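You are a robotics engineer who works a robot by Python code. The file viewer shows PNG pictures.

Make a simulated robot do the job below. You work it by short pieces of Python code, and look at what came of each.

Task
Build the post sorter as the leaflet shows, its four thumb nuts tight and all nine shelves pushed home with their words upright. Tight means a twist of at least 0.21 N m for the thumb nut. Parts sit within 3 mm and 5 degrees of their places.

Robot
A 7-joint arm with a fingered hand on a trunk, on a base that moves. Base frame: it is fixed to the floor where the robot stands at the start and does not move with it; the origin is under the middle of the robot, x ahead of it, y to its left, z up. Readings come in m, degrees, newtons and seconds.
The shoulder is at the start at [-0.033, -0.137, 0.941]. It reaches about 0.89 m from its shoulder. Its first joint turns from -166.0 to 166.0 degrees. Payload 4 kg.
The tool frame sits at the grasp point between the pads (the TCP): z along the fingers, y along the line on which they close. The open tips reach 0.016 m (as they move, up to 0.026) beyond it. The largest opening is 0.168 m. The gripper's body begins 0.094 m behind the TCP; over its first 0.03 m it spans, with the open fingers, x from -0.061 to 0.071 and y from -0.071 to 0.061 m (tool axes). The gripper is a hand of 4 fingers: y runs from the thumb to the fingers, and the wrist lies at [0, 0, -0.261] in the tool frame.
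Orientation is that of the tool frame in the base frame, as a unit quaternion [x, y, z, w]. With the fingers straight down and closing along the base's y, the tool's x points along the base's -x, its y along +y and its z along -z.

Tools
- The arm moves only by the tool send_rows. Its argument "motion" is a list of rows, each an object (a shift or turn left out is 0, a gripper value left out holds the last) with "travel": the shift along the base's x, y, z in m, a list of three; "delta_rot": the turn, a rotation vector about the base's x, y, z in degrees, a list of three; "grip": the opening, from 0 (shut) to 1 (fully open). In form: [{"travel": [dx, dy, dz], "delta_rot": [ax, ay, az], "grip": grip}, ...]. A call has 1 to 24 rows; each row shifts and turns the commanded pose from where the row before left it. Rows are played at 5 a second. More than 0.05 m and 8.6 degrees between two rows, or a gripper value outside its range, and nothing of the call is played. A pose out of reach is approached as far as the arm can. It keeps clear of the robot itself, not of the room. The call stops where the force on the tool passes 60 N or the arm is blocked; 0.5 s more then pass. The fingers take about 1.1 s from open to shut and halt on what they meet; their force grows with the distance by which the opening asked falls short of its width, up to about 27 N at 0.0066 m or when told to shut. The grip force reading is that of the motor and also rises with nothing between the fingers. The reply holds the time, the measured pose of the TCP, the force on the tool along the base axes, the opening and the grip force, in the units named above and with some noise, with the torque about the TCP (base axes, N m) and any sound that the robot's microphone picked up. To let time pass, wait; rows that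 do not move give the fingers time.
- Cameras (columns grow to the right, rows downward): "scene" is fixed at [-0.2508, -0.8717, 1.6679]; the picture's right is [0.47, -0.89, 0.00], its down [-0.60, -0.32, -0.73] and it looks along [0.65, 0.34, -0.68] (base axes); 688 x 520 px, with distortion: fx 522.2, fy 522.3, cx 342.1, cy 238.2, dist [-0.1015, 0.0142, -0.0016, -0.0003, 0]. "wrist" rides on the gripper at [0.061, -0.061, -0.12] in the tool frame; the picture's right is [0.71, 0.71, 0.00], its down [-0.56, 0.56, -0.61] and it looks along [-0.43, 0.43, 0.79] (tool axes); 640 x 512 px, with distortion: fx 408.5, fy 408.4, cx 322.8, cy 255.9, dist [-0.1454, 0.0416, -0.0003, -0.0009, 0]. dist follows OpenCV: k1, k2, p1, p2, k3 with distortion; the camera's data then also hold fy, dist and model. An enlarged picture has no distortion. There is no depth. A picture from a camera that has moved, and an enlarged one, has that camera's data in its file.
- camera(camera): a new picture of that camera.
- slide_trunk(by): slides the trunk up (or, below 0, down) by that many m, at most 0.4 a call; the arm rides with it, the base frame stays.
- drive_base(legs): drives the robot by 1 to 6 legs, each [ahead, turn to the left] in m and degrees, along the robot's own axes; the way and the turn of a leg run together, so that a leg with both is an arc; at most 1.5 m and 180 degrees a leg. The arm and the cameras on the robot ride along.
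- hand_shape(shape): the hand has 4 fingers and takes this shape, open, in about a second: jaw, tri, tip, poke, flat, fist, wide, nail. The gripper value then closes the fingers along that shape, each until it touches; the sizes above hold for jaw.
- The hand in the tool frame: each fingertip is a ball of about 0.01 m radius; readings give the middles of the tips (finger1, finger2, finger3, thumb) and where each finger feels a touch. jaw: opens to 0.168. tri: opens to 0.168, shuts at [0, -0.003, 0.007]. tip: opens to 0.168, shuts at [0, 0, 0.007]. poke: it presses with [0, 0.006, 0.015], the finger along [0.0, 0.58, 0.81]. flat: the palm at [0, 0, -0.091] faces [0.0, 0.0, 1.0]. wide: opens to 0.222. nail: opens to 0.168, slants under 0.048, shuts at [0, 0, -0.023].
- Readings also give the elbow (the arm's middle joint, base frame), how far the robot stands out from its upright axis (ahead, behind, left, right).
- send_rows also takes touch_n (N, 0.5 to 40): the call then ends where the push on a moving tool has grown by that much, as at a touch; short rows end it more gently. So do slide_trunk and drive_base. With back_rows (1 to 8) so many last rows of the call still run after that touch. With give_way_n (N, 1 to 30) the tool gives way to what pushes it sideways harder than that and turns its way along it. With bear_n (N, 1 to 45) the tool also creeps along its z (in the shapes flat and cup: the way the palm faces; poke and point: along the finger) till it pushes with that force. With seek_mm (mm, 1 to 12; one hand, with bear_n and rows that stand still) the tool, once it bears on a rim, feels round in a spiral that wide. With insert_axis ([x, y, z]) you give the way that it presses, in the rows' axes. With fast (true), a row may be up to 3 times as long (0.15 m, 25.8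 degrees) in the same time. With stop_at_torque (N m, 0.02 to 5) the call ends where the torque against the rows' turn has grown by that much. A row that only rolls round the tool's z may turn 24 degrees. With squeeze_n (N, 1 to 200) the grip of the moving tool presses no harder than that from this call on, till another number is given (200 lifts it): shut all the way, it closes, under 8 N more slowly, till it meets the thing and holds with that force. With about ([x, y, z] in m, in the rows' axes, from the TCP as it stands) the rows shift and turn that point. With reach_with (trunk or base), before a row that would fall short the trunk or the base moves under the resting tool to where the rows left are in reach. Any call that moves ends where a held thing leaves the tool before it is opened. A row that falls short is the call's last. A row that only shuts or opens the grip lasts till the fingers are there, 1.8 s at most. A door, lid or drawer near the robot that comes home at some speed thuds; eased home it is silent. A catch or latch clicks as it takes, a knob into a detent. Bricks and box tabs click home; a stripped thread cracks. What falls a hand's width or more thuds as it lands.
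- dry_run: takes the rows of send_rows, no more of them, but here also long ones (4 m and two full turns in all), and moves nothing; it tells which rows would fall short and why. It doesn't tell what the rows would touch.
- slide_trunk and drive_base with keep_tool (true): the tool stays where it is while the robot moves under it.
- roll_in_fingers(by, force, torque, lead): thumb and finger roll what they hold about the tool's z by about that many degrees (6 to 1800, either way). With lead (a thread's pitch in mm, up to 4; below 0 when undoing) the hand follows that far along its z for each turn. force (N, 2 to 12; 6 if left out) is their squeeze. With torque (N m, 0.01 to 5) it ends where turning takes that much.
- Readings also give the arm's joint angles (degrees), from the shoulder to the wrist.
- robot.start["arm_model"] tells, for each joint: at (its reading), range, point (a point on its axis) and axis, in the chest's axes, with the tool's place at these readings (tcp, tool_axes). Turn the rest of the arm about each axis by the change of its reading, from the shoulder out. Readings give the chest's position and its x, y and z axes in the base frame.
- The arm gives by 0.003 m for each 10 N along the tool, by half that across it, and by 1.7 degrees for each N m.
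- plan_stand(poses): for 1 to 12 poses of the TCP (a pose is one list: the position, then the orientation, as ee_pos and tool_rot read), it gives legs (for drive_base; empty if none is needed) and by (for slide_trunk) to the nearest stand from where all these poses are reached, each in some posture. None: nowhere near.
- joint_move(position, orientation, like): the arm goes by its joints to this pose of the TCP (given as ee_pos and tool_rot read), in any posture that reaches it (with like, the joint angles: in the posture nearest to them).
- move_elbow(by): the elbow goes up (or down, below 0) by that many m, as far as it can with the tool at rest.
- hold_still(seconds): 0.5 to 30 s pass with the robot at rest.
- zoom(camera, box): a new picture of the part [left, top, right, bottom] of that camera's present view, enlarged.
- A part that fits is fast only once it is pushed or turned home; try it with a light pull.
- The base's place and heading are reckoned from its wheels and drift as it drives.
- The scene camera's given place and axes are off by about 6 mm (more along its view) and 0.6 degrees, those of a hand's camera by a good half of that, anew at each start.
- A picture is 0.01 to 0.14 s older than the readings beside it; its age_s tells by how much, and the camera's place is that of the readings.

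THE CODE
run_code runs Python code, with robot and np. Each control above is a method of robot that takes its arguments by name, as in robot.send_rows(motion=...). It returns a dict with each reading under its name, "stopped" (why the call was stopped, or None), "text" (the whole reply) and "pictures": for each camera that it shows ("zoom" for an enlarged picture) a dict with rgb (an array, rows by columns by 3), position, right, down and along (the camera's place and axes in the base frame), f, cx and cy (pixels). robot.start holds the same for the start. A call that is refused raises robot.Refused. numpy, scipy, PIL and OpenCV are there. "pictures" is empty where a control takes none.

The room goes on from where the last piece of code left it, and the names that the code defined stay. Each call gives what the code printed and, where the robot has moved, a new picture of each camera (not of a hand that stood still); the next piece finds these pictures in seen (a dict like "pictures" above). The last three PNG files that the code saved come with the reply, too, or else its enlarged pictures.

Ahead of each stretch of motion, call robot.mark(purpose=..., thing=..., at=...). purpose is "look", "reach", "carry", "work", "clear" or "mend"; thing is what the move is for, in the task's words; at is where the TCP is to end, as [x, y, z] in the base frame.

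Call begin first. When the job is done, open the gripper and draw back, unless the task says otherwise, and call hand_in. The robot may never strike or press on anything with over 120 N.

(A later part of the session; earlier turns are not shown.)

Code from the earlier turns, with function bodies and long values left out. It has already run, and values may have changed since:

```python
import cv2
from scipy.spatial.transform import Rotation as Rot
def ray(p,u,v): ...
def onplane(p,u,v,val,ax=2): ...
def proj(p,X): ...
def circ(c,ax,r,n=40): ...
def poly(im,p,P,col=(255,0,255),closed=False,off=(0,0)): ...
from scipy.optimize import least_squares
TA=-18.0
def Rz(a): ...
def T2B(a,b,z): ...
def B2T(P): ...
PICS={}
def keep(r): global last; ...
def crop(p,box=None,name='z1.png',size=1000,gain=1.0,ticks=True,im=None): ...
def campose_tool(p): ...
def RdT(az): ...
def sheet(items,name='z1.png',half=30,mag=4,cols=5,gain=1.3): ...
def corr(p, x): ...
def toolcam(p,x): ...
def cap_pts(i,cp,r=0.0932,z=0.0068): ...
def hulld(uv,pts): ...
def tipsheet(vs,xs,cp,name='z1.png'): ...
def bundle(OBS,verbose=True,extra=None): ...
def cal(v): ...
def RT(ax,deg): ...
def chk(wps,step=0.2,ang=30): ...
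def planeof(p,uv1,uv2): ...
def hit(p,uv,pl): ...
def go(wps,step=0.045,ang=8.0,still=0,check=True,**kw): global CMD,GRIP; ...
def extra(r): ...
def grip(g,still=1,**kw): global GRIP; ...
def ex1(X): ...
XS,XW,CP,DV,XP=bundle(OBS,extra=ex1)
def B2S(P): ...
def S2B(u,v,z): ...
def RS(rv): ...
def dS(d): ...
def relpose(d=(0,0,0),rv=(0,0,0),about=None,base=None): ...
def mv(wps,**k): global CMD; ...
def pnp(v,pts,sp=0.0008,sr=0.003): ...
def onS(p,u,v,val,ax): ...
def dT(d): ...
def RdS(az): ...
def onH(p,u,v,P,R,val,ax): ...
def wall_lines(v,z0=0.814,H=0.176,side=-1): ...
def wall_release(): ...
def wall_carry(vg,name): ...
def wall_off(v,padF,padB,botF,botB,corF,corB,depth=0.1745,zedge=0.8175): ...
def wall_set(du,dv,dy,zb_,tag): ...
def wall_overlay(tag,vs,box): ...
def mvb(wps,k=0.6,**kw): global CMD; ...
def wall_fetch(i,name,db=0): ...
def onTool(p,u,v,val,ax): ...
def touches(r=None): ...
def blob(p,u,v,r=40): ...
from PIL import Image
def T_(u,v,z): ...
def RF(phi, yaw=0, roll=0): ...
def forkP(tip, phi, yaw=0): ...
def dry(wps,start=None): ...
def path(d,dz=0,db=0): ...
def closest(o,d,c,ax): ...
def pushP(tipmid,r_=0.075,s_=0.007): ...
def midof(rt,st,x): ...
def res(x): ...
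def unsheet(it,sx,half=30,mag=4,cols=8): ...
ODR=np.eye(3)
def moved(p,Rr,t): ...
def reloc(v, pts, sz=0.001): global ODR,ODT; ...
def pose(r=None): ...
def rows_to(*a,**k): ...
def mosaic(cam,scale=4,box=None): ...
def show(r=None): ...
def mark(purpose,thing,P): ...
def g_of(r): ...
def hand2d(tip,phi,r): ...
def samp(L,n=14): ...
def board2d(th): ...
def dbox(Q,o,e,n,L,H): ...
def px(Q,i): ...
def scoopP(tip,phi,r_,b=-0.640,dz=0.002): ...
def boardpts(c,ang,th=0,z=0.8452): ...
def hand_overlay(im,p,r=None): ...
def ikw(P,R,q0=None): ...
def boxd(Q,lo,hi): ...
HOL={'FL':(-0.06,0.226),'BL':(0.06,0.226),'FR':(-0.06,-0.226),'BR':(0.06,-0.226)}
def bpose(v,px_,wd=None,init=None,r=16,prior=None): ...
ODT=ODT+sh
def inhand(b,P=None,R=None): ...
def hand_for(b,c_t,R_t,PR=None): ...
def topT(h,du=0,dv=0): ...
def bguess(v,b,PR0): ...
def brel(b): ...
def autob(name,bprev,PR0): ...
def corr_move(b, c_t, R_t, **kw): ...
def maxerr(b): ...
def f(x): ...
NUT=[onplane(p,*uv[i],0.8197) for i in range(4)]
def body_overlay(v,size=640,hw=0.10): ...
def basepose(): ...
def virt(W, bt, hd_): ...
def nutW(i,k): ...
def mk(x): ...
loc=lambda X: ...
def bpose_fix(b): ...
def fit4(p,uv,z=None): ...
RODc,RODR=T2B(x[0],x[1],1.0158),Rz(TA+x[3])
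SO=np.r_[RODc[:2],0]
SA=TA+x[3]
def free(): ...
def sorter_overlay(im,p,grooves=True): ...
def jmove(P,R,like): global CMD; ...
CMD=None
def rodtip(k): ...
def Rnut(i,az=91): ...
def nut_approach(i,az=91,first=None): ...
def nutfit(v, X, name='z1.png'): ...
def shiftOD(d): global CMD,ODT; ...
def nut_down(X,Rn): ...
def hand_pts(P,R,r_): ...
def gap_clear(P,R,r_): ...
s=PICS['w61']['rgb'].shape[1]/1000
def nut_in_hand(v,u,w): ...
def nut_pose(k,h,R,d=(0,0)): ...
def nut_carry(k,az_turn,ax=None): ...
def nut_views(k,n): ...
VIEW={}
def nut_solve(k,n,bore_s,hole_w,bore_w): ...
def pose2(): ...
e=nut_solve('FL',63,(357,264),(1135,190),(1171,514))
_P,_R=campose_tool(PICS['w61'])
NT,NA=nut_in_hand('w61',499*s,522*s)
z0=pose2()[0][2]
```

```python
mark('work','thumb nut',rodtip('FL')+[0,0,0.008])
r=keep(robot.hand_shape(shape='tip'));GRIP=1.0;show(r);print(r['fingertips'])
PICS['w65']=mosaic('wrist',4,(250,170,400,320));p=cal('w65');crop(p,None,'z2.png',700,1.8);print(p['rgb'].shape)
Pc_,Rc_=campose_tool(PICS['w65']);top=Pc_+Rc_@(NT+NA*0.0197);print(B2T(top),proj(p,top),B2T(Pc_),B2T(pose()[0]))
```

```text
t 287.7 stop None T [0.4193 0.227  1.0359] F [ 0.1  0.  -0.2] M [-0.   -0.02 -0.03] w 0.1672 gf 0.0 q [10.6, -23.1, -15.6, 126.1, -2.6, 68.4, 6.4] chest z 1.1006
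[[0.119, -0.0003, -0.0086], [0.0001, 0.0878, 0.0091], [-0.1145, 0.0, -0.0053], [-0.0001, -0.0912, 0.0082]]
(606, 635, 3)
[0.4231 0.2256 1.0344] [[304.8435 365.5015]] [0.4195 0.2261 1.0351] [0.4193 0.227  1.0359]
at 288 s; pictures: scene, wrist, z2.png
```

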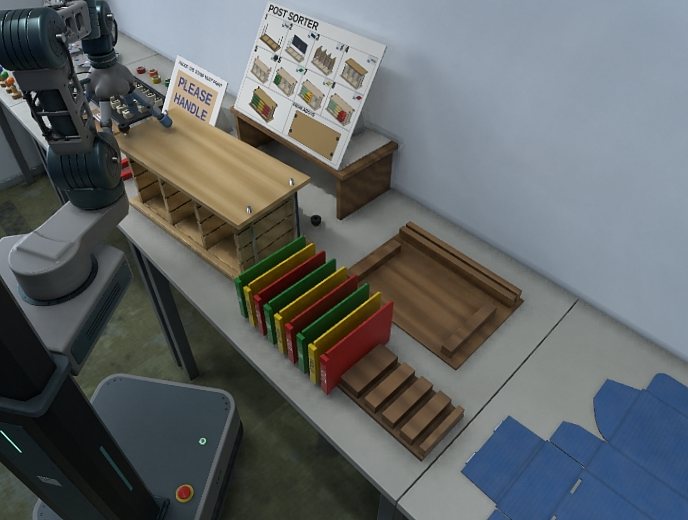

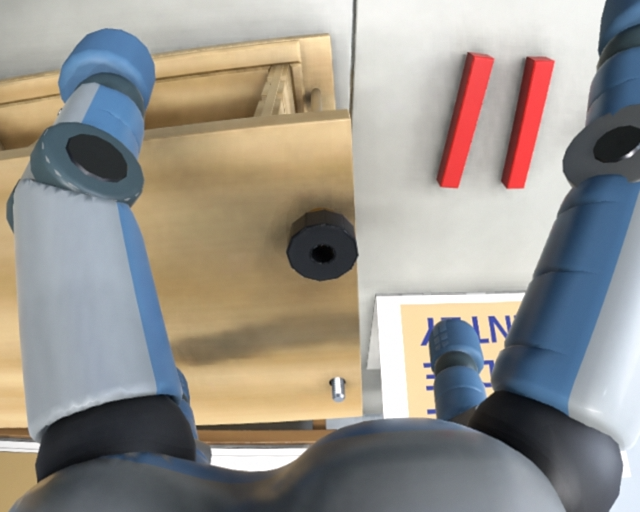

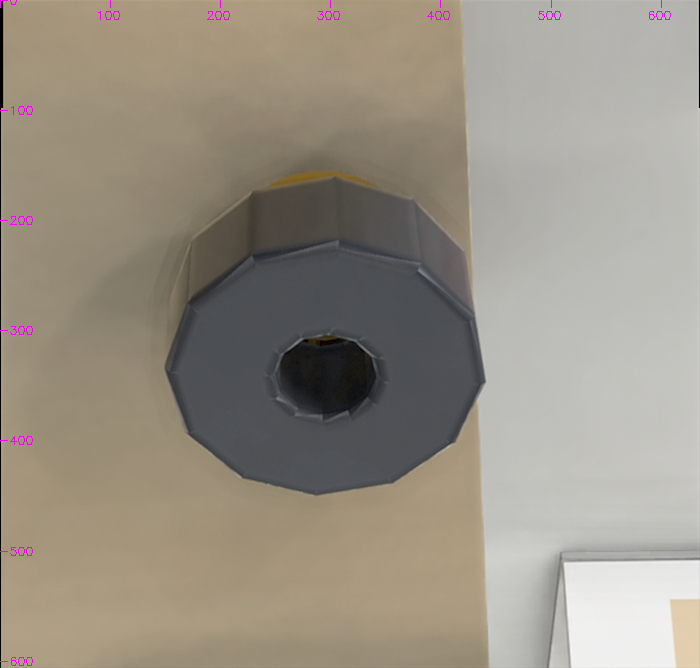

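```python
def nut_scene(k,name='z1.png',hs=(0.0069,)):
    X=rodtip(k);u,v=proj(corr(robot.camera(camera='scene')['pictures']['scene'],XS),X)[0]
    p=corr(robot.zoom(camera='scene',box=[int(u-30),int(v-24),int(u+30),int(v+22)])['pictures']['zoom'],XS);im=(255*(p['rgb']/255.)**(1/1.6)).astype(np.uint8).copy()
    for h in np.arange(0.0069,0.022,0.002):
        a=proj(p,X+[0,0,h])[0];cv2.circle(im,tuple(np.round(a).astype(int).tolist()),1,(255,0,255),-1)
    poly(im,p,circ(X-[0,0,0.0128],np.array([0,0,1.]),0.0083),(0,255,255))
    VIEW['ns']=p
    if name: Image.fromarray(im).save(name)
    return im
def nut_h(k,u,v):
    o,d=ray(VIEW['ns'],u,v);t,e=closest(o,d,rodtip(k),np.array([0,0,1.]));print('top above rod tip %.4f, foot above board %.4f, off axis %.4f'%(t,t-0.0069,e));return t
nut_scene('FL')
o,d=ray(p,296,341);o1,d1=ray(p,150,335);o2,d2=ray(p,440,347);rng=0.0269/np.linalg.norm(d1-d2);top=o+d*rng;print(rng,B2T(top).round(4),(Rc_.T@(top-Pc_)).round(4))
```

```text
0.15203574387205654 [0.4227 0.2249 1.0312] [-0.0032  0.0014  0.0039]
at 288 s; pictures: z1.png
```

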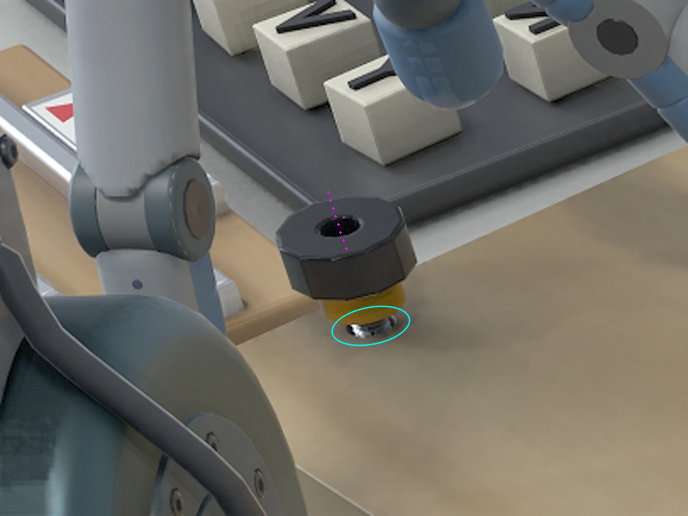

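```python
nut_h('FL',339,226)
def centre_on(top,Pc_,az):
    P,R=pose();R2=RdT(az);return mv([(P+(top+[0,0,-0.0003]-Pc_),R2,0.3)],step=0.004,check=False,still=1)
r=centre_on(top,Pc_,180)
r=keep(robot.roll_in_fingers(by=720,lead=1.25,torque=0.27));show(r);extra(r);print(r['text'][-400:]);CMD=None
nut_scene('FL')
```

```text
top above rod tip 0.0124, foot above board 0.0055, off axis 0.0001
t 288.8 stop None T [0.4239 0.2265 1.0307] F [-0.2  0.9 -0.1] M [-0.02 -0.01 -0.04] w 0.1021 gf 0.0 q [10.3, -23.4, -13.8, 125.3, -0.2, 68.5, 4.7] chest z 1.1006
   err mm [ 1.4  0.6 -1. ] deg [0.03 0.11 0.07] tips [[0.1242, 0.0, -0.0126], [-0.0004, 0.0624, 0.0069], [-0.1239, -0.0007, -0.0116], [-0.0001, -0.059, 0.0076]]
t 339.9 stop None T [0.4231 0.225  1.0264] F [0.3 0.5 1.4] M [-0.02  0.   -0.03] w 0.0315 gf 0.0 q [0.0, -6.4, -15.7, 128.0, -0.6, 67.6, -0.7] chest z 1.1006
   ['mean force: [-0.01, -0.4, 0.13]', 'fingers rolled: 720.0', 'strokes: 6']
61]]
joint angles: [0.0, -6.4, -15.7, 128.0, -0.6, 67.6, -0.7]
elbow: [0.2202, -0.0287, 1.3635]
trunk travel left (down, up): [-0.584, 0.006]
robot x, y, heading: [0.0344, -0.086, 18.0]
stands out: [0.542, 0.262, 0.267, 0.267]
chest position: [0.037, -0.0846, 1.1006]
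chest axes: [[0.9509, 0.3094, 0.0], [-0.3094, 0.9509, -0.0001], [0.0, 0.0001, 1.0]]
stops so far: 1
fingers rolled: 720.0
strokes: 6
at 340 s; pictures: scene, wrist, z1.png
```

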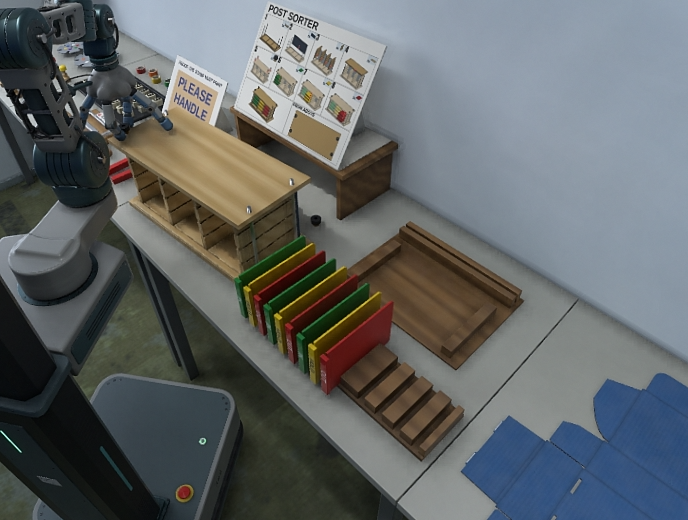

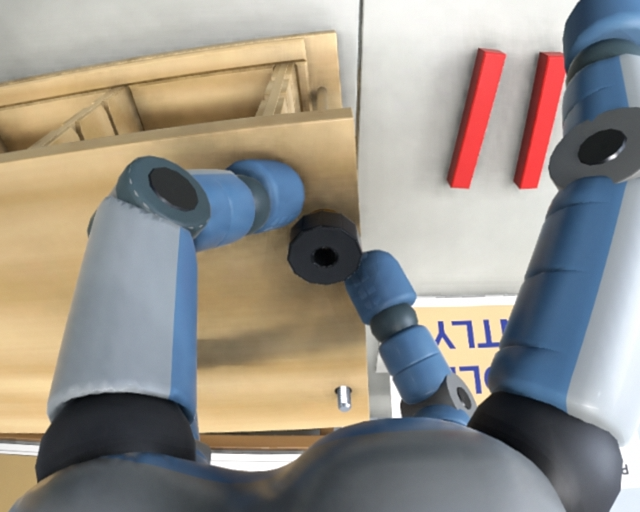

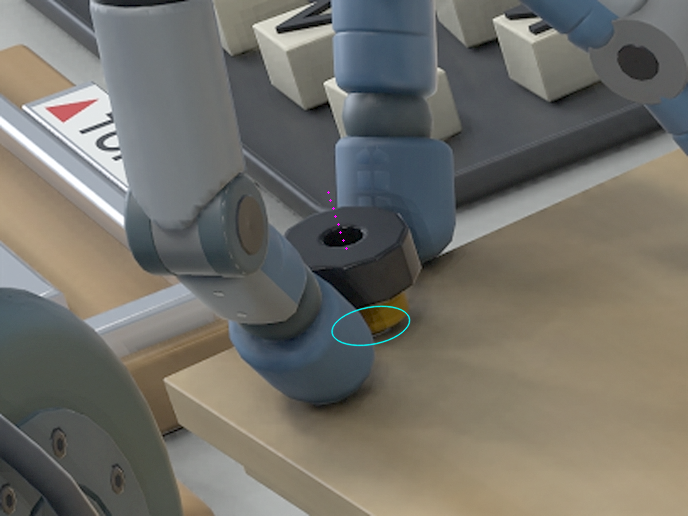

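```python
nut_h('FL',342,236)
r=keep(robot.roll_in_fingers(by=1440,lead=1.25,torque=0.27));show(r);extra(r);CMD=None
nut_scene('FL')
```

```text
top above rod tip 0.0099, foot above board 0.0030, off axis 0.0000
t 418.8 stop None T [0.4386 0.2219 1.0273] F [ 0.1  0.1 -0.8] M [ 0.    0.   -0.01] w 0.0819 gf 0.1 q [-21.5, 28.7, -12.3, 125.0, 3.2, 65.4, 93.3] chest z 1.1006
   ['mean force: [0.96, -0.13, -0.22]', 'fingers rolled: 830.0', 'strokes: 8']
at 419 s; pictures: scene, wrist, z1.png
```

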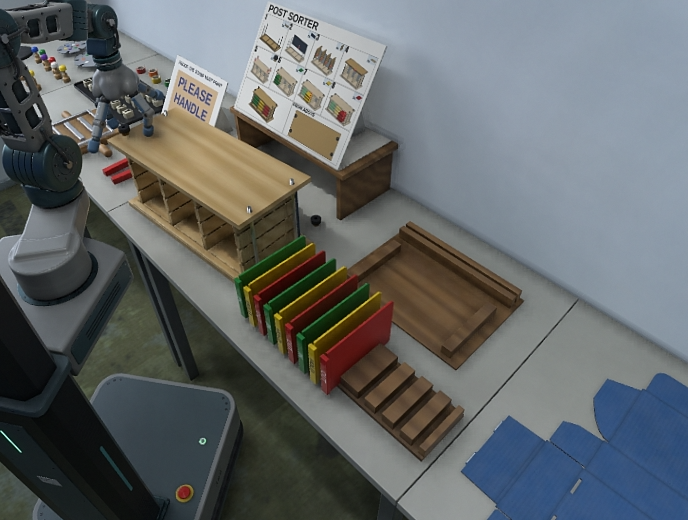

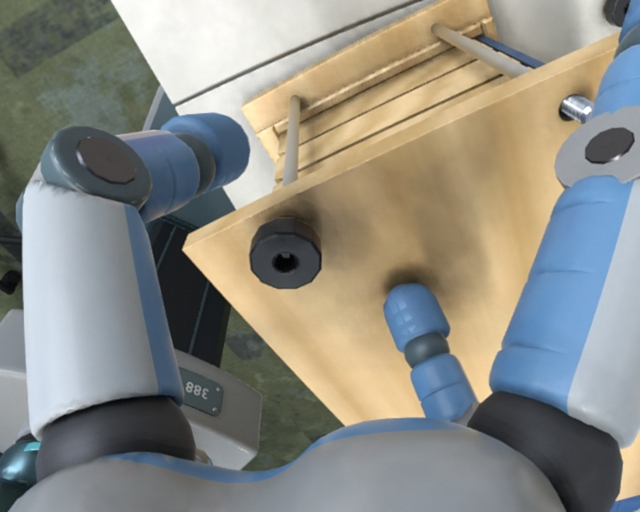

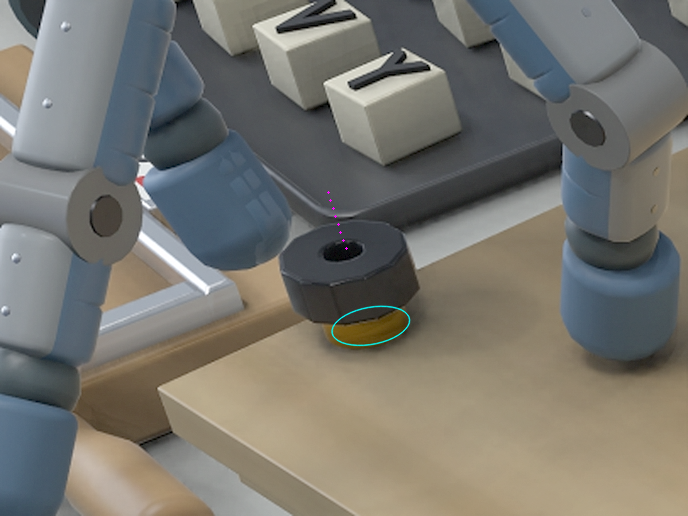

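```python
print(last['text']);print({k:v for k,v in last.items() if k not in('pictures','text')}.keys());nut_h('FL',342,251)
PICS['s66']=mosaic('scene',6,(100,90,330,240));p=cal('s66');it=[(k,'s66',*proj(p,rodtip(k)+[0,0,0.0069*(k=='FL')])[0]) for k in HOL];sheet(it,half=45,mag=4,cols=4)
```

```text
clock: 418.8
ee_pos: [0.4859, 0.078, 1.0273]
tool_rot: [0.999, 0.04, 0.018, 0.009]
contact_force: [0.1, 0.1, -0.8]
mean force: [0.96, -0.13, -0.22]
torque: [0.0, 0.0, -0.01]
gripper_width: 0.0819
grip_force: 0.1
shape: tip
fingertips: [[0.1248, 0.0002, -0.0118], [0.0001, 0.0502, 0.007], [-0.1244, -0.0001, -0.0133], [-0.0006, -0.0501, 0.0068]]
joint angles: [-21.5, 28.7, -12.3, 125.0, 3.2, 65.4, 93.3]
elbow: [0.2034, 0.0336, 1.3625]
trunk travel left (down, up): [-0.584, 0.006]
robot x, y, heading: [0.0344, -0.086, 18.0]
stands out: [0.612, 0.262, 0.267, 0.267]
chest position: [0.037, -0.0845, 1.1006]
chest axes: [[0.951, 0.3093, 0.0], [-0.3093, 0.951, -0.0001], [0.0, 0.0001, 1.0]]
stops so far: 1
fingers rolled: 830.0
strokes: 8
dict_keys(['stopped', 'clock', 'ee_pos', 'tool_rot', 'contact_force', 'mean force', 'torque', 'gripper_width', 'grip_force', 'shape', 'fingertips', 'joint angles', 'elbow', 'trunk travel left (down, up)', 'robot x, y, heading', 'stands out', 'chest position', 'chest axes', 'stops so far', 'fingers rolled', 'strokes'])
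top above rod tip 0.0063, foot above board -0.0006, off axis 0.0009
at 419 s; pictures: z1.png
```

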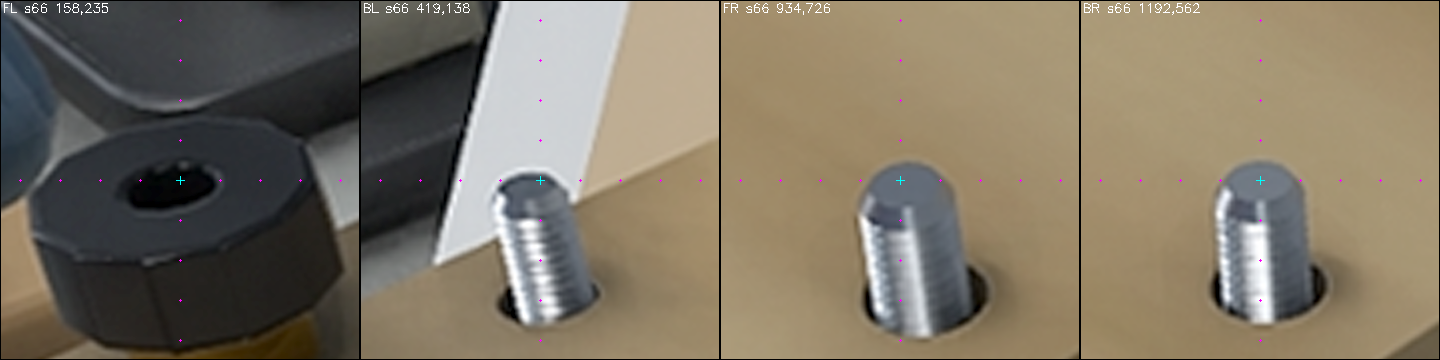

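```python
uv=unsheet(it,[(171,186),(530,187),(908,183),(1260,181)],half=45,mag=4,cols=4)
def refit_sorter(p,obs):
    global RODc,RODR,SO,SA
    s_=least_squares(lambda x:np.concatenate([proj(p,T2B(x[0],x[1],1.0158)+Rz(TA+x[2])@np.r_[HOL[k],h])[0]-u for k,h,u in obs]),[0.505,0.01,4],x_scale=[.001]*2+[.3]);x=s_.x;print('sorter',x.round(4),s_.fun.round(1))
    RODc,RODR=T2B(x[0],x[1],1.0158),Rz(TA+x[2]);SO=np.r_[RODc[:2],0];SA=TA+x[2]
refit_sorter(p,[(k,0.0069*(k=='FL'),u) for k,u in zip(HOL,uv)])
def nut_top_wrist(name,guess_raw,rad=48):
    # fit the top face's dark bore and the nut's outline width in a hand picture
    x,y=guess_raw;PICS[name]=mosaic('wrist',4,(int(x-70),int(y-60),int(x+70),int(y+60)));crop(cal(name),None,'z2.png',max(PICS[name]['rgb'].shape[:2]),2.0)
nut_top_wrist('w66',(286,258));print(PICS['w66']['rgb'].shape)
```

```text
sorter [0.5036 0.0081 4.5692] [-0.   0.4 -0.  -0.3 -0.5 -0.1  0.6 -0.1]
(505, 632, 3)
at 419 s; pictures: z2.png
```

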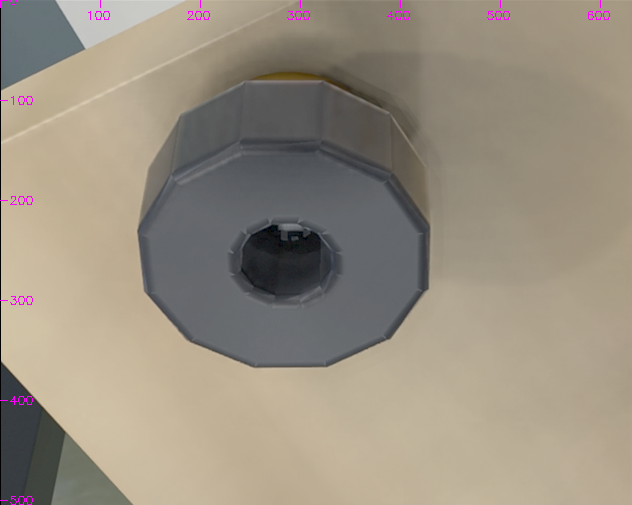

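```python
def top_from(name,c,v1,v2):
    p=cal(name);o,d=ray(p,*c);d1=ray(p,*v1)[1];d2=ray(p,*v2)[1];rng=0.0267/np.linalg.norm(d1-d2);top=o+d*rng;Pc_,Rc_=campose_tool(PICS[name]);print('range',rng.round(4),'top',B2T(top).round(4),'in tool',(Rc_.T@(top-Pc_)).round(4));return top,Pc_
top,Pc_=top_from('w66',(286,262),(139,232),(429,288))
mark('work','thumb nut',top)
r=keep(robot.hand_shape(shape='jaw'));GRIP=1.0
P,R=pose();r=mv([(P+(top+[0,0,-0.0002]-Pc_),RdT(95),0.42)],step=0.006,check=False,still=2,squeeze_n=200)
PICS['w67']=mosaic('wrist',4,(250,190,400,310));Pc_,Rc_=campose_tool(PICS['w67']);p=cal('w67');im=p['rgb'].copy();poly(im,p,circ(Pc_,np.array([0,0,1.]),0.0133));poly(im,p,circ(Pc_,np.array([0,0,1.]),0.0045));crop(p,None,'z2.png',max(im.shape[:2]),2.0,im=im)
```

```text
range 0.1495 top [0.4234 0.2244 1.0255] in tool [-0.013  -0.0077 -0.0006]
t 421.3 stop None T [0.4232 0.2236 1.0273] F [-1.  -0.4  0.6] M [-0.02  0.02  0.  ] w 0.0743 gf 5.1 q [-17.9, 23.6, -14.1, 126.4, -0.3, 67.8, 70.8] chest z 1.1006
   ['mean force: [-0.13, 0.0, -0.05]']
   err mm [-0.3 -0.4  0.3] deg [0.03 0.16 0.21] tips [[0.0476, -0.0003, 0.0075], [0.0006, 0.0465, 0.0073], [-0.0468, 0.0001, 0.0072], [0.0007, -0.0474, 0.0067]]
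at 421 s; pictures: scene, wrist, z2.png
```

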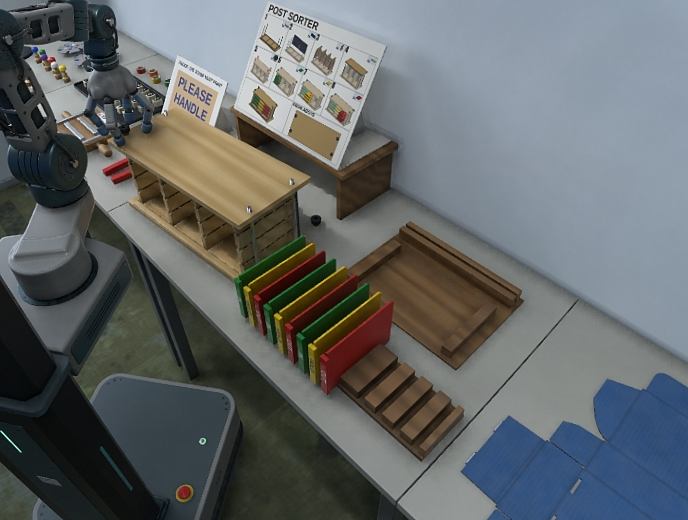

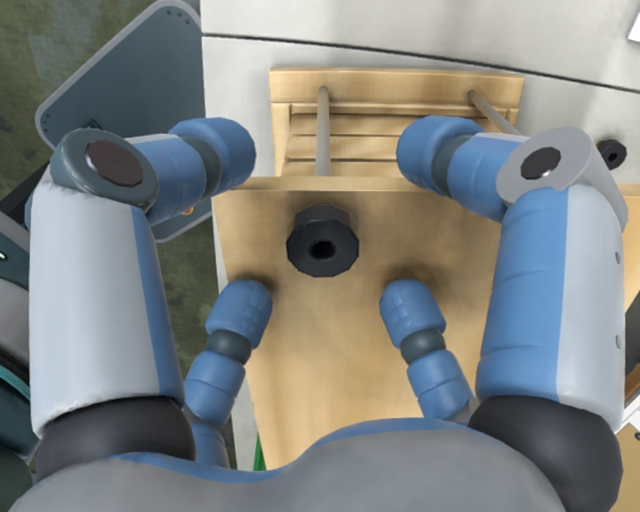

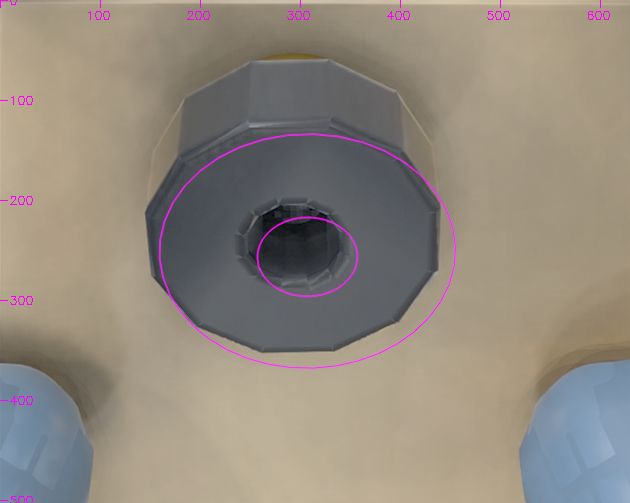

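```python
def mz(n=4):
    v=[]
    return last['torque'][2]
def twist(deg,stepd=2.0,tq=0.28):
    global CMD
    n=int(deg/stepd);R0=pose()[1]
    r=keep(robot.send_rows(motion=[dict(delta_rot=[0,0,-stepd])]*n,stop_at_torque=tq));CMD=None
    print('turned',np.degrees(Rot.from_matrix(pose()[1]@R0.T).as_rotvec())[2].round(1));show(r);extra(r);return r
r=grip(0.0,still=2);touches()
r=twist(40)
PICS['w68']=mosaic('wrist',4,(250,190,400,310));crop(PICS['w68'],None,'z2.png',630,2.0)
```

```text
t 424.0 stop None T [0.422  0.2231 1.0261] F [ 0.8  0.5 -0.2] M [-0.02  0.   -0.08] w 0.0255 gf 26.8 q [-17.9, 23.7, -14.0, 126.5, -0.4, 67.6, 71.0] chest z 1.1006
   ['mean force: [-0.14, 0.09, 0.01]', 'touch: [[0.0141, -0.0023, 0.0061], [0.0004, 0.0128, 0.0058], [-0.0138, -0.0009, 0.0059], [-0.0014, -0.0155, 0.0059]]']
   tips [[0.02, 0.0007, 0.0062], [0.0008, 0.0194, 0.0057], [-0.0201, -0.0006, 0.0055], [-0.0002, -0.021, 0.0063]]
  tips T [[0.4353, 0.238, 1.0198], [0.4373, 0.2113, 1.0203], [0.4086, 0.2081, 1.0207], [0.4057, 0.2364, 1.0199]]
  touch [[0.0141, -0.0023, 0.0061], [0.0004, 0.0128, 0.0058], [-0.0138, -0.0009, 0.0059], [-0.0014, -0.0155, 0.0059]]
  touch T [[0.4292, 0.2354, 1.02], [0.432, 0.2152, 1.0202], [0.4124, 0.2131, 1.0202], [0.4092, 0.232, 1.0203]]
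turned -29.1
t 429.7 stop stopped in row 16: the torque grew by the amount asked; the commanded pose is now the measured one T [0.4224 0.2236 1.0251] F [ 0.2 -0.8  0.2] M [-0.   -0.06  0.19] w 0.0251 gf 27.3 q [-22.3, 30.4, -12.6, 125.3, -0.1, 67.6, 97.5] chest z 1.1006
   ['touch: [[0.0122, -0.0013, 0.0061], [0.001, 0.0133, 0.0064], [-0.0136, 0.0011, 0.0058], [-0.0011, -0.0145, 0.0064]]', 'stopped in row 16: the torque grew by the amount asked; the commanded pose is now the measured one']
at 430 s; pictures: scene, wrist, z2.png
```

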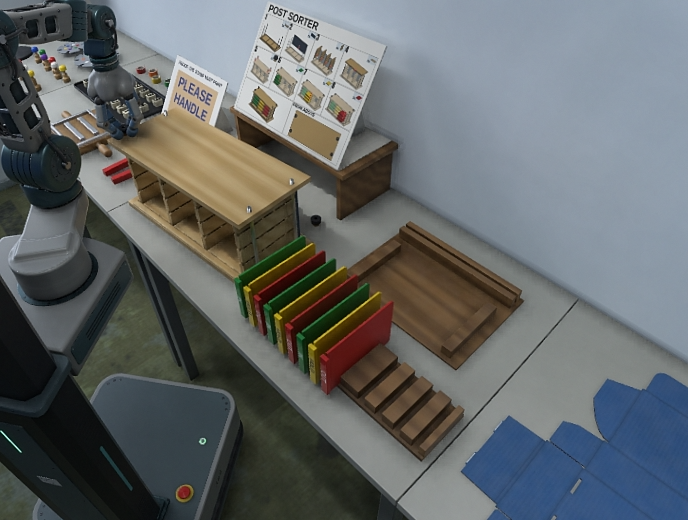

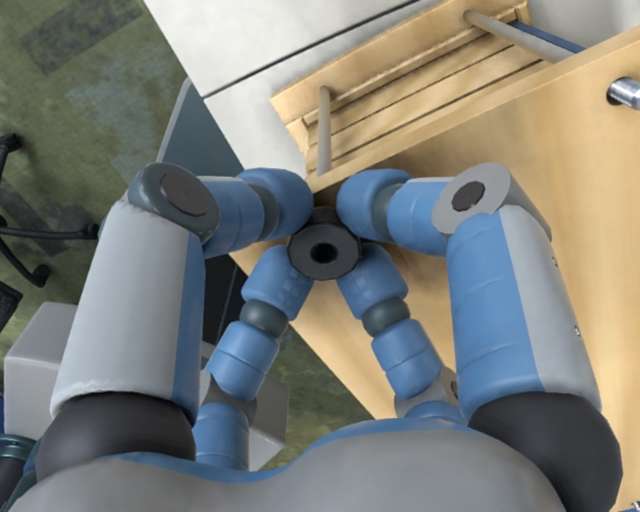

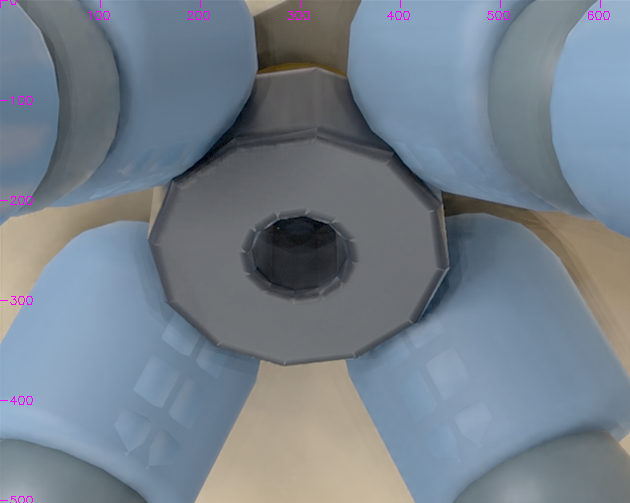

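```python
r=twist(20,1.0,0.10)
PICS['w69']=mosaic('wrist',4,(250,190,400,310));crop(PICS['w69'],None,'z2.png',630,2.0)
r=keep(robot.hold_still(seconds=0.5));show(r)
```

```text
turned -2.2
t 431.0 stop stopped in row 4: the torque grew by the amount asked; the commanded pose is now the measured one T [0.4224 0.2235 1.0251] F [0.3 0.3 0.4] M [-0.    0.01  0.01] w 0.0251 gf 27.0 q [-22.6, 31.0, -12.6, 125.3, -0.3, 67.5, 99.4] chest z 1.1006
   ['touch: [[0.0138, -0.0011, 0.0062], [0.0007, 0.0129, 0.0057], [-0.0143, 0.0012, 0.0056], [-0.001, -0.0138, 0.0061]]', 'stopped in row 4: the torque grew by the amount asked; the commanded pose is now the measured one']
t 431.5 stop None T [0.4224 0.2235 1.0251] F [-0.7 -0.   0.5] M [ 0.02 -0.    0.06] w 0.0251 gf 27.2 q [-22.6, 31.0, -12.6, 125.3, -0.3, 67.5, 99.5] chest z 1.1006
at 432 s; pictures: scene, wrist, z2.png
```

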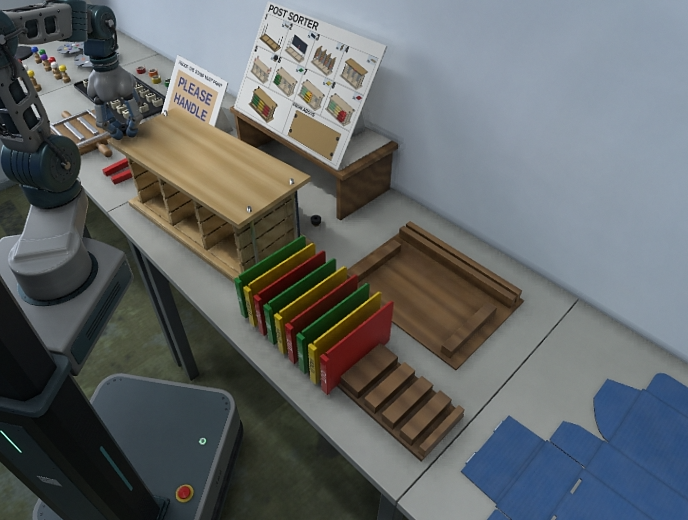

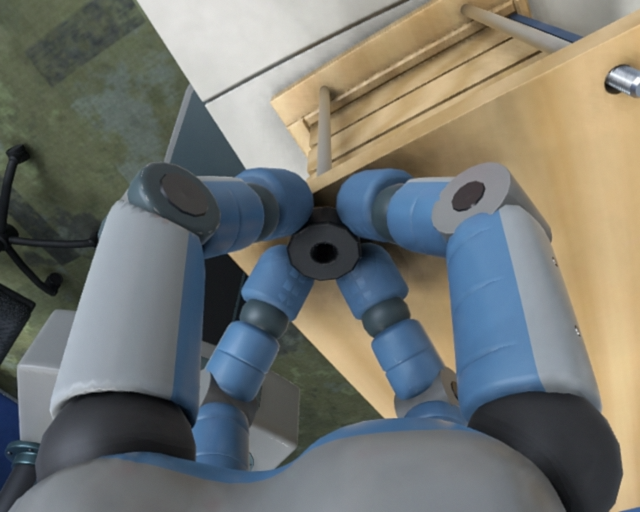

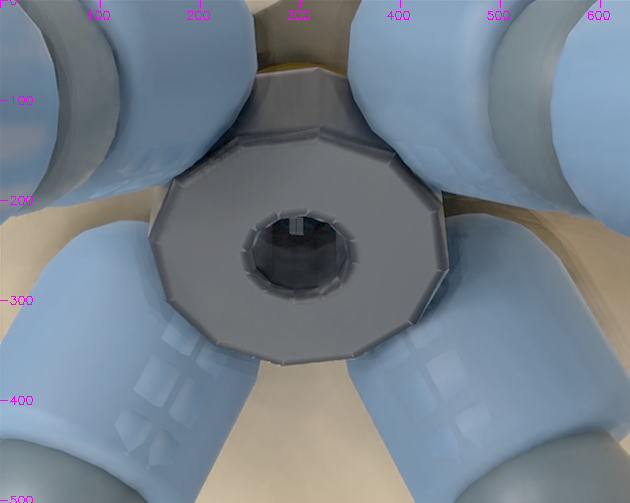

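```python
def step_tight(maxdeg=48,stepd=4,goal=0.26):
    global CMD
    out=[]
    for i in range(int(maxdeg/stepd)):
        if last['joint angles'][6]>166: break
        r=keep(robot.send_rows(motion=[dict(delta_rot=[0,0,-stepd/2])]*2));out.append((r['torque'][2],r['joint angles'][6],round(float(np.hypot(*r['contact_force'][:2])),1)))
        if r['stopped'] or r['torque'][2]>=goal: break
    CMD=None;print(out);show(r);extra(r)
step_tight()
PICS['w70']=mosaic('wrist',4,(250,190,400,310));crop(PICS['w70'],None,'z2.png',630,2.0)
```

```text
[(0.3, 102.9, 3.1)]
t 432.4 stop None T [0.4224 0.2236 1.025 ] F [-1.7 -2.5  0.1] M [-0.03 -0.02  0.3 ] w 0.0251 gf 27.2 q [-23.1, 31.8, -12.3, 125.1, -0.4, 67.5, 102.9] chest z 1.1006
   ['touch: [[0.0135, -0.0011, 0.0055], [0.0009, 0.0125, 0.0062], [-0.0134, 0.0015, 0.0064], [-0.0011, -0.014, 0.0058]]']
at 432 s; pictures: scene, wrist, z2.png
```

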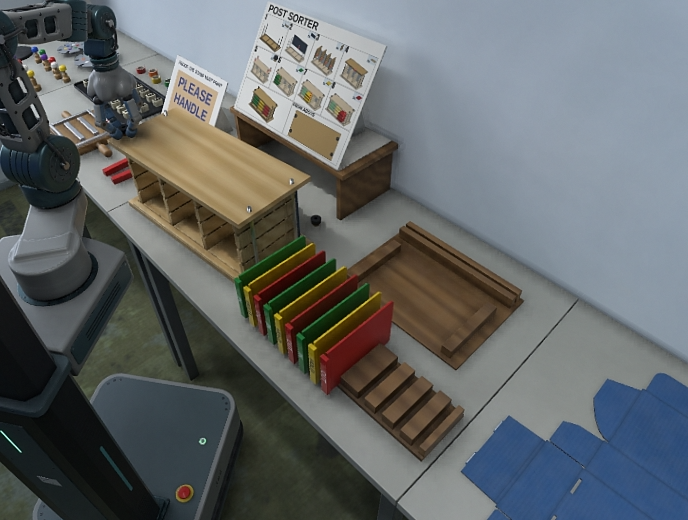

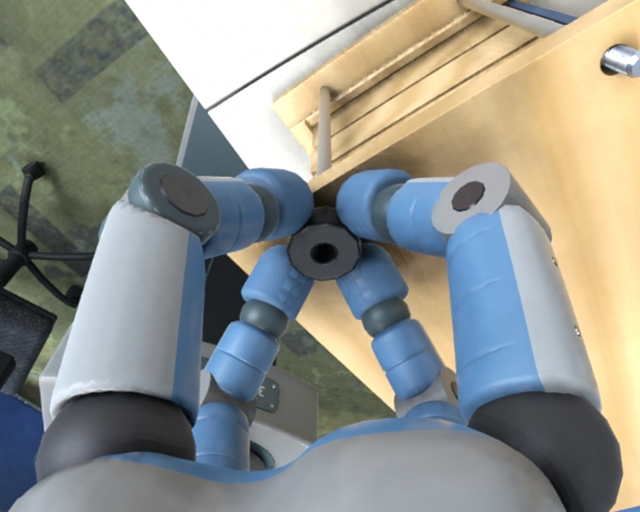

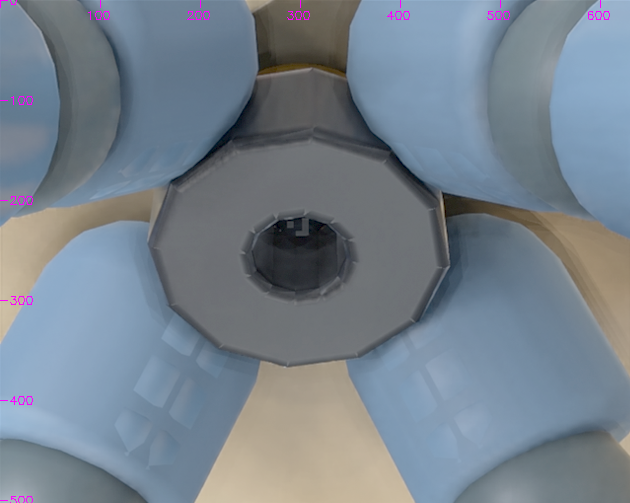

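```python
for i in range(2):
    r=keep(robot.hold_still(seconds=0.5));show(r)
PICS['w71']=mosaic('wrist',4,(250,190,400,310))
Image.fromarray(np.hstack([crop(PICS[n],(130,50,470,380),None,480,2.0) for n in ('w68','w69','w70','w71')])).save('z2.png')
```

```text
t 432.9 stop None T [0.4224 0.2237 1.025 ] F [-1.3 -2.6 -0.2] M [ 0.05 -0.02  0.27] w 0.0251 gf 27.1 q [-23.1, 31.8, -12.3, 125.1, -0.4, 67.5, 102.9] chest z 1.1006
t 433.4 stop None T [0.4224 0.2237 1.025 ] F [-2.7 -3.   0. ] M [-0.02 -0.03  0.25] w 0.0251 gf 27.1 q [-23.1, 31.8, -12.3, 125.1, -0.4, 67.5, 102.9] chest z 1.1006
at 433 s; pictures: scene, wrist, z2.png
```

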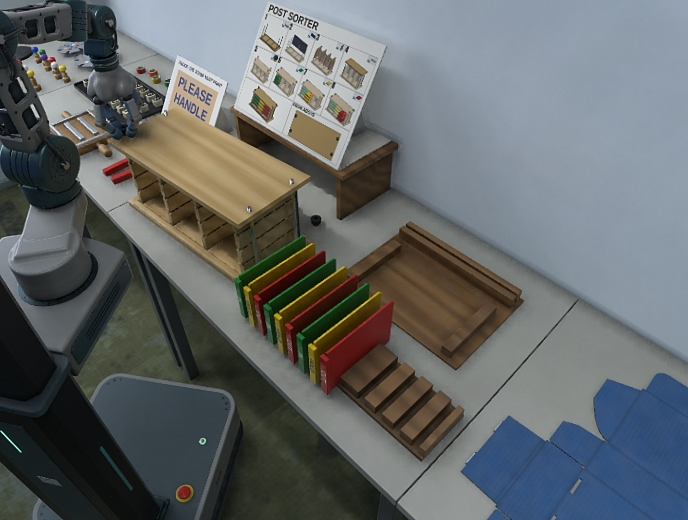

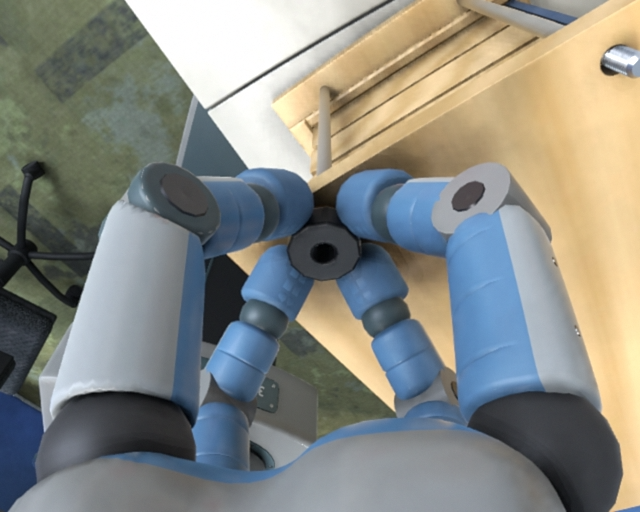

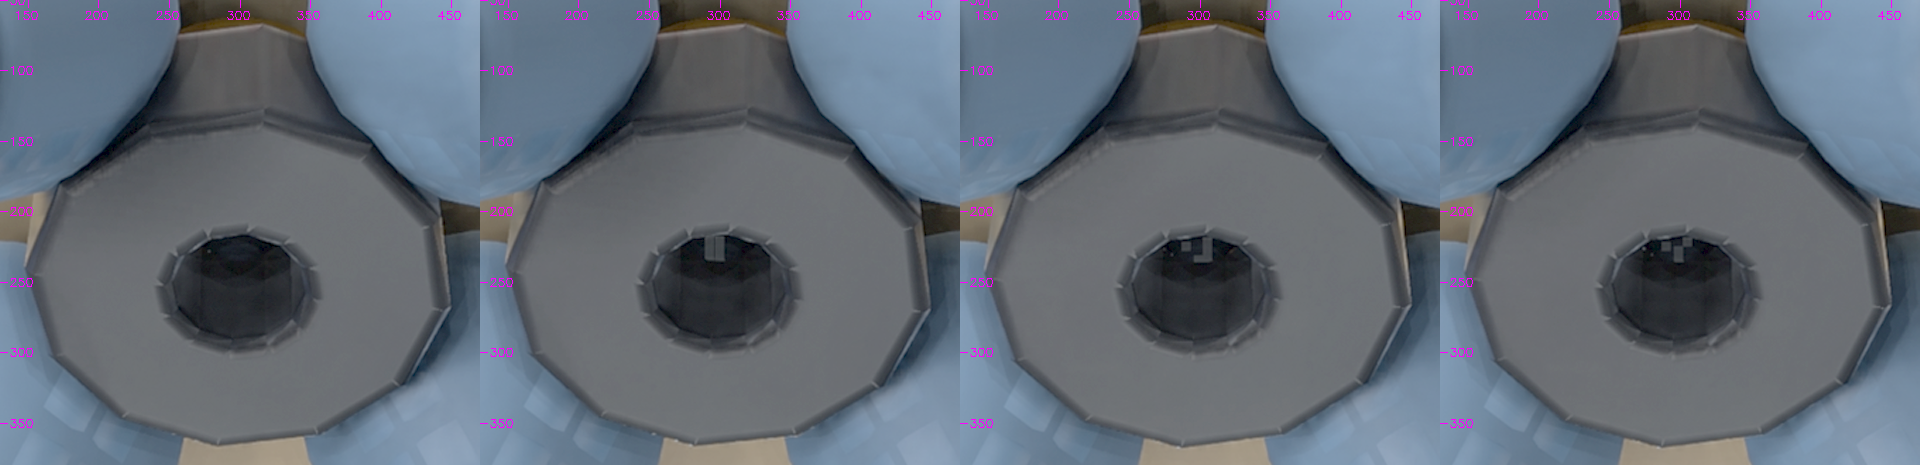

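```python
step_tight(3,3,0.3)
def release(g,**kw):
    r=grip(g,still=2,**kw)
    if not free(): r=grip(g,still=2)
    print('free',free());return free()
mark('clear','thumb nut',pose()[0]+[0,0,0.05])
release(0.3)
PICS['w72']=mosaic('wrist',4,(250,190,400,310))
Image.fromarray(np.hstack([crop(PICS[n],(130,50,470,380),None,480,2.0) for n in ('w71','w72')])).save('z2.png')
```

```text
[(0.33, 105.6, 0.5)]
t 434.3 stop None T [0.4224 0.2235 1.025 ] F [0.  0.5 0.3] M [0.02 0.01 0.33] w 0.0251 gf 26.5 q [-23.5, 32.5, -12.3, 125.1, -0.4, 67.5, 105.6] chest z 1.1006
   ['touch: [[0.0125, -0.0013, 0.0055], [0.0016, 0.0123, 0.0051], [-0.0144, 0.0008, 0.0065], [-0.0009, -0.0138, 0.006]]']
t 436.2 stop None T [0.4224 0.222  1.0261] F [ 0.5 -1.7  2.6] M [-0.16 -0.03 -0.01] w 0.0489 gf 0.2 q [-23.6, 32.5, -12.3, 124.9, 0.0, 67.7, 105.8] chest z 1.1006
   ['mean force: [-0.2, -0.29, 1.39]', 'touch: [-, [0.0025, 0.0361, 0.0185], -, -]']
   tips [[0.0351, 0.0, 0.0066], [-0.0001, 0.0355, 0.0066], [-0.0344, -0.0003, 0.0074], [-0.0004, -0.0345, 0.0078]]
t 437.3 stop None T [0.4223 0.2221 1.026 ] F [0.  0.  2.6] M [-0.01 -0.06  0.01] w 0.0489 gf 0.2 q [-23.6, 32.6, -12.4, 125.0, -0.2, 67.6, 105.9] chest z 1.1006
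   ['mean force: [-0.25, -1.13, 2.89]', 'touch: [[0.0361, 0.0042, 0.0174], [0.0016, 0.0353, 0.0182], [-0.0377, 0.0047, 0.0177], -]']
   tips [[0.0351, 0.0, 0.0066], [-0.0003, 0.0345, 0.0067], [-0.0344, -0.0003, 0.0074], [-0.0004, -0.0345, 0.0078]]
free False
at 437 s; pictures: scene, wrist, z2.png
```

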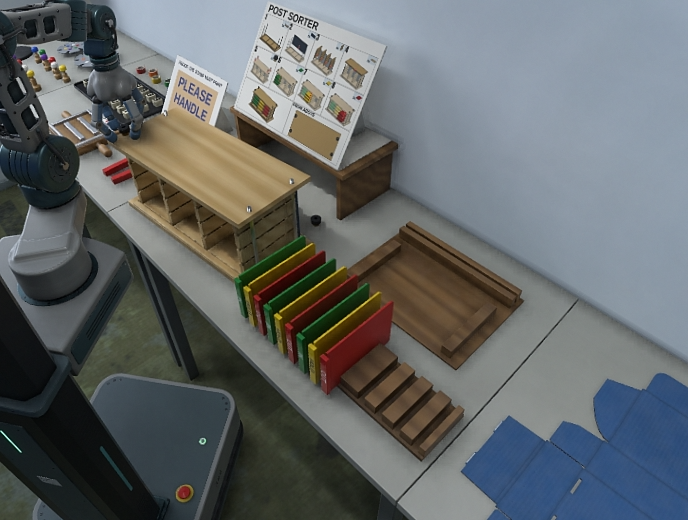

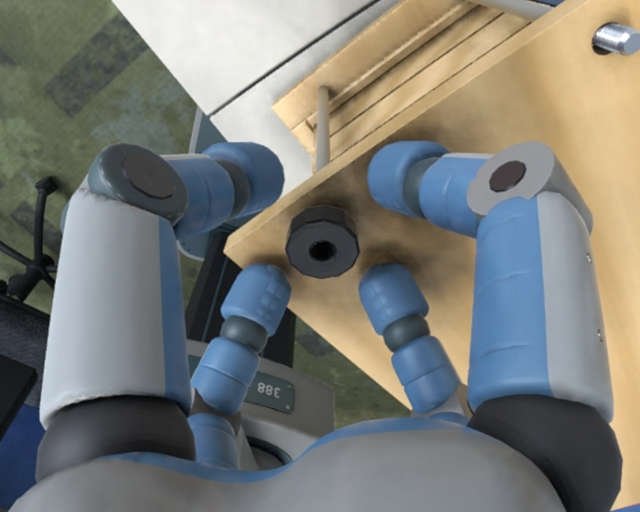

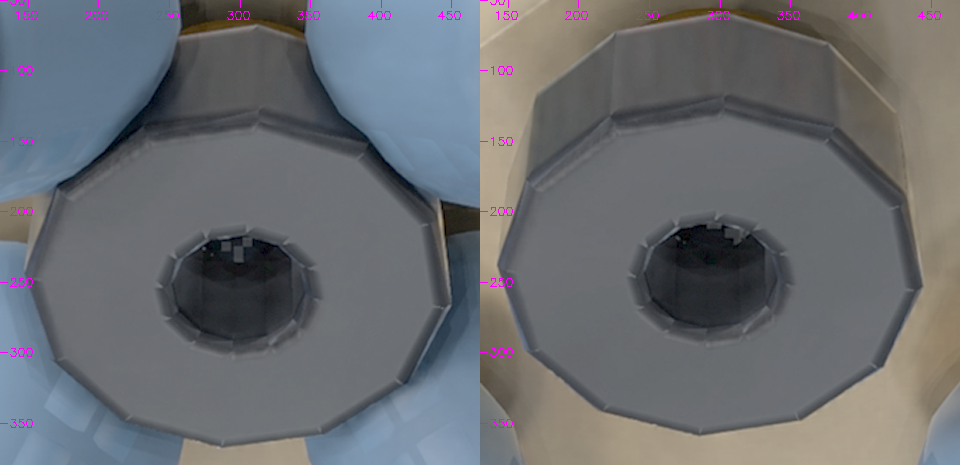

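```python
p=cal('s1');s=PICS['s1']['rgb'].shape[1]/1500
for n,(x,y) in {'sign FR bottom':(312,203),'sign FL bottom':(164,97),'foot back':(391,131)}.items(): print(n,B2T(onplane(p,x*s,y*s,0.802)).round(3))
p=cal('s56');s=PICS['s56']['rgb'].shape[1]/1400;o,d=ray(p,680*s,222*s);o=B2T(o);d=B2T(d);print('top right',(o+d*(0.30-o[1])/d[1]).round(3))
p=cal('w67');print(B2T(NUT[0]))
```

```text
sign FR bottom [0.671 0.294 0.802]
sign FL bottom [0.675 0.575 0.802]
foot back [0.806 0.35  0.802]
top right [0.78  0.3   0.989]
[0.6925 0.196  0.8197]
at 437 s; pictures: none, as the robot has not moved
```

```python
LEAN={0:5.5,2:1.0,3:2.0}
def gapmid(b): return (B2T(S2B(0.1025,0,0))[0]-np.tan(np.radians(SA-TA))*(b-0.016)+0.737)/2
def nut_approach(i,az=91,first=None,zh=0.858):
    X=NUT[i];Rn=Rnut(i,az);ab=B2T(X)[:2];ax=gapmid(ab[1])
    W=(first or [])+[(T2B(ax,ab[1],1.05),RdT(az),g_of(0.033)),(T2B(ax,ab[1],0.95),RT([0,1,0],-LEAN[i]*0.4)@RdT(az),None),(T2B(min(ab[0]-0.003,0.681+0.08*np.sin(np.radians(LEAN[i]))),ab[1],zh),Rn,None,0.03)]
    print([gap_clear(w[0],w[1],0.033) for w in W[-2:]])
    mark('reach','thumb nut',np.r_[X[:2],0.8215])
    return mv(W,step=0.04,still=1)
P,R=pose()
r=nut_approach(0,first=[(P+[0,0,0.035],R,None),(T2B(0.57,0.205,1.075),RdT(80),None)])
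def nutfit(v,X,name='z1.png'):
    p=cal(v);u,w=proj(p,X)[0];im=p['rgb'].copy()
    for r_ in (0.0133,0.0045): poly(im,p,circ(X,np.array([0,0,1.]),r_))
    crop(p,None,name,max(im.shape[:2]),1.8,im=im)
PICS['w73']=mosaic('wrist',4,(250,120,400,250));nutfit('w73',NUT[0])
```

```text
[{'slab': np.float64(0.0327), 'top': np.float64(0.0116), 'panel': np.float64(0.0231)}, {'slab': np.float64(0.0035), 'top': np.float64(0.036), 'panel': np.float64(0.0428)}]
t 440.9 stop None T [0.6887 0.1979 0.8578] F [ 0.2 -0.4 -0.9] M [ 0.03 -0.01  0.01] w 0.0458 gf 0.0 q [-1.3, 19.7, 41.0, 89.3, 2.1, 44.5, 60.6] chest z 1.1006
   err mm [ 0.   1.8 -0.2] deg [ 0.28  0.12 -0.11] tips [[0.0324, 0.0007, 0.0072], [-0.0004, 0.0332, 0.0073], [-0.0325, 0.0009, 0.0065], [0.0, -0.0326, 0.0068]]
at 441 s; pictures: scene, wrist, z1.png
```

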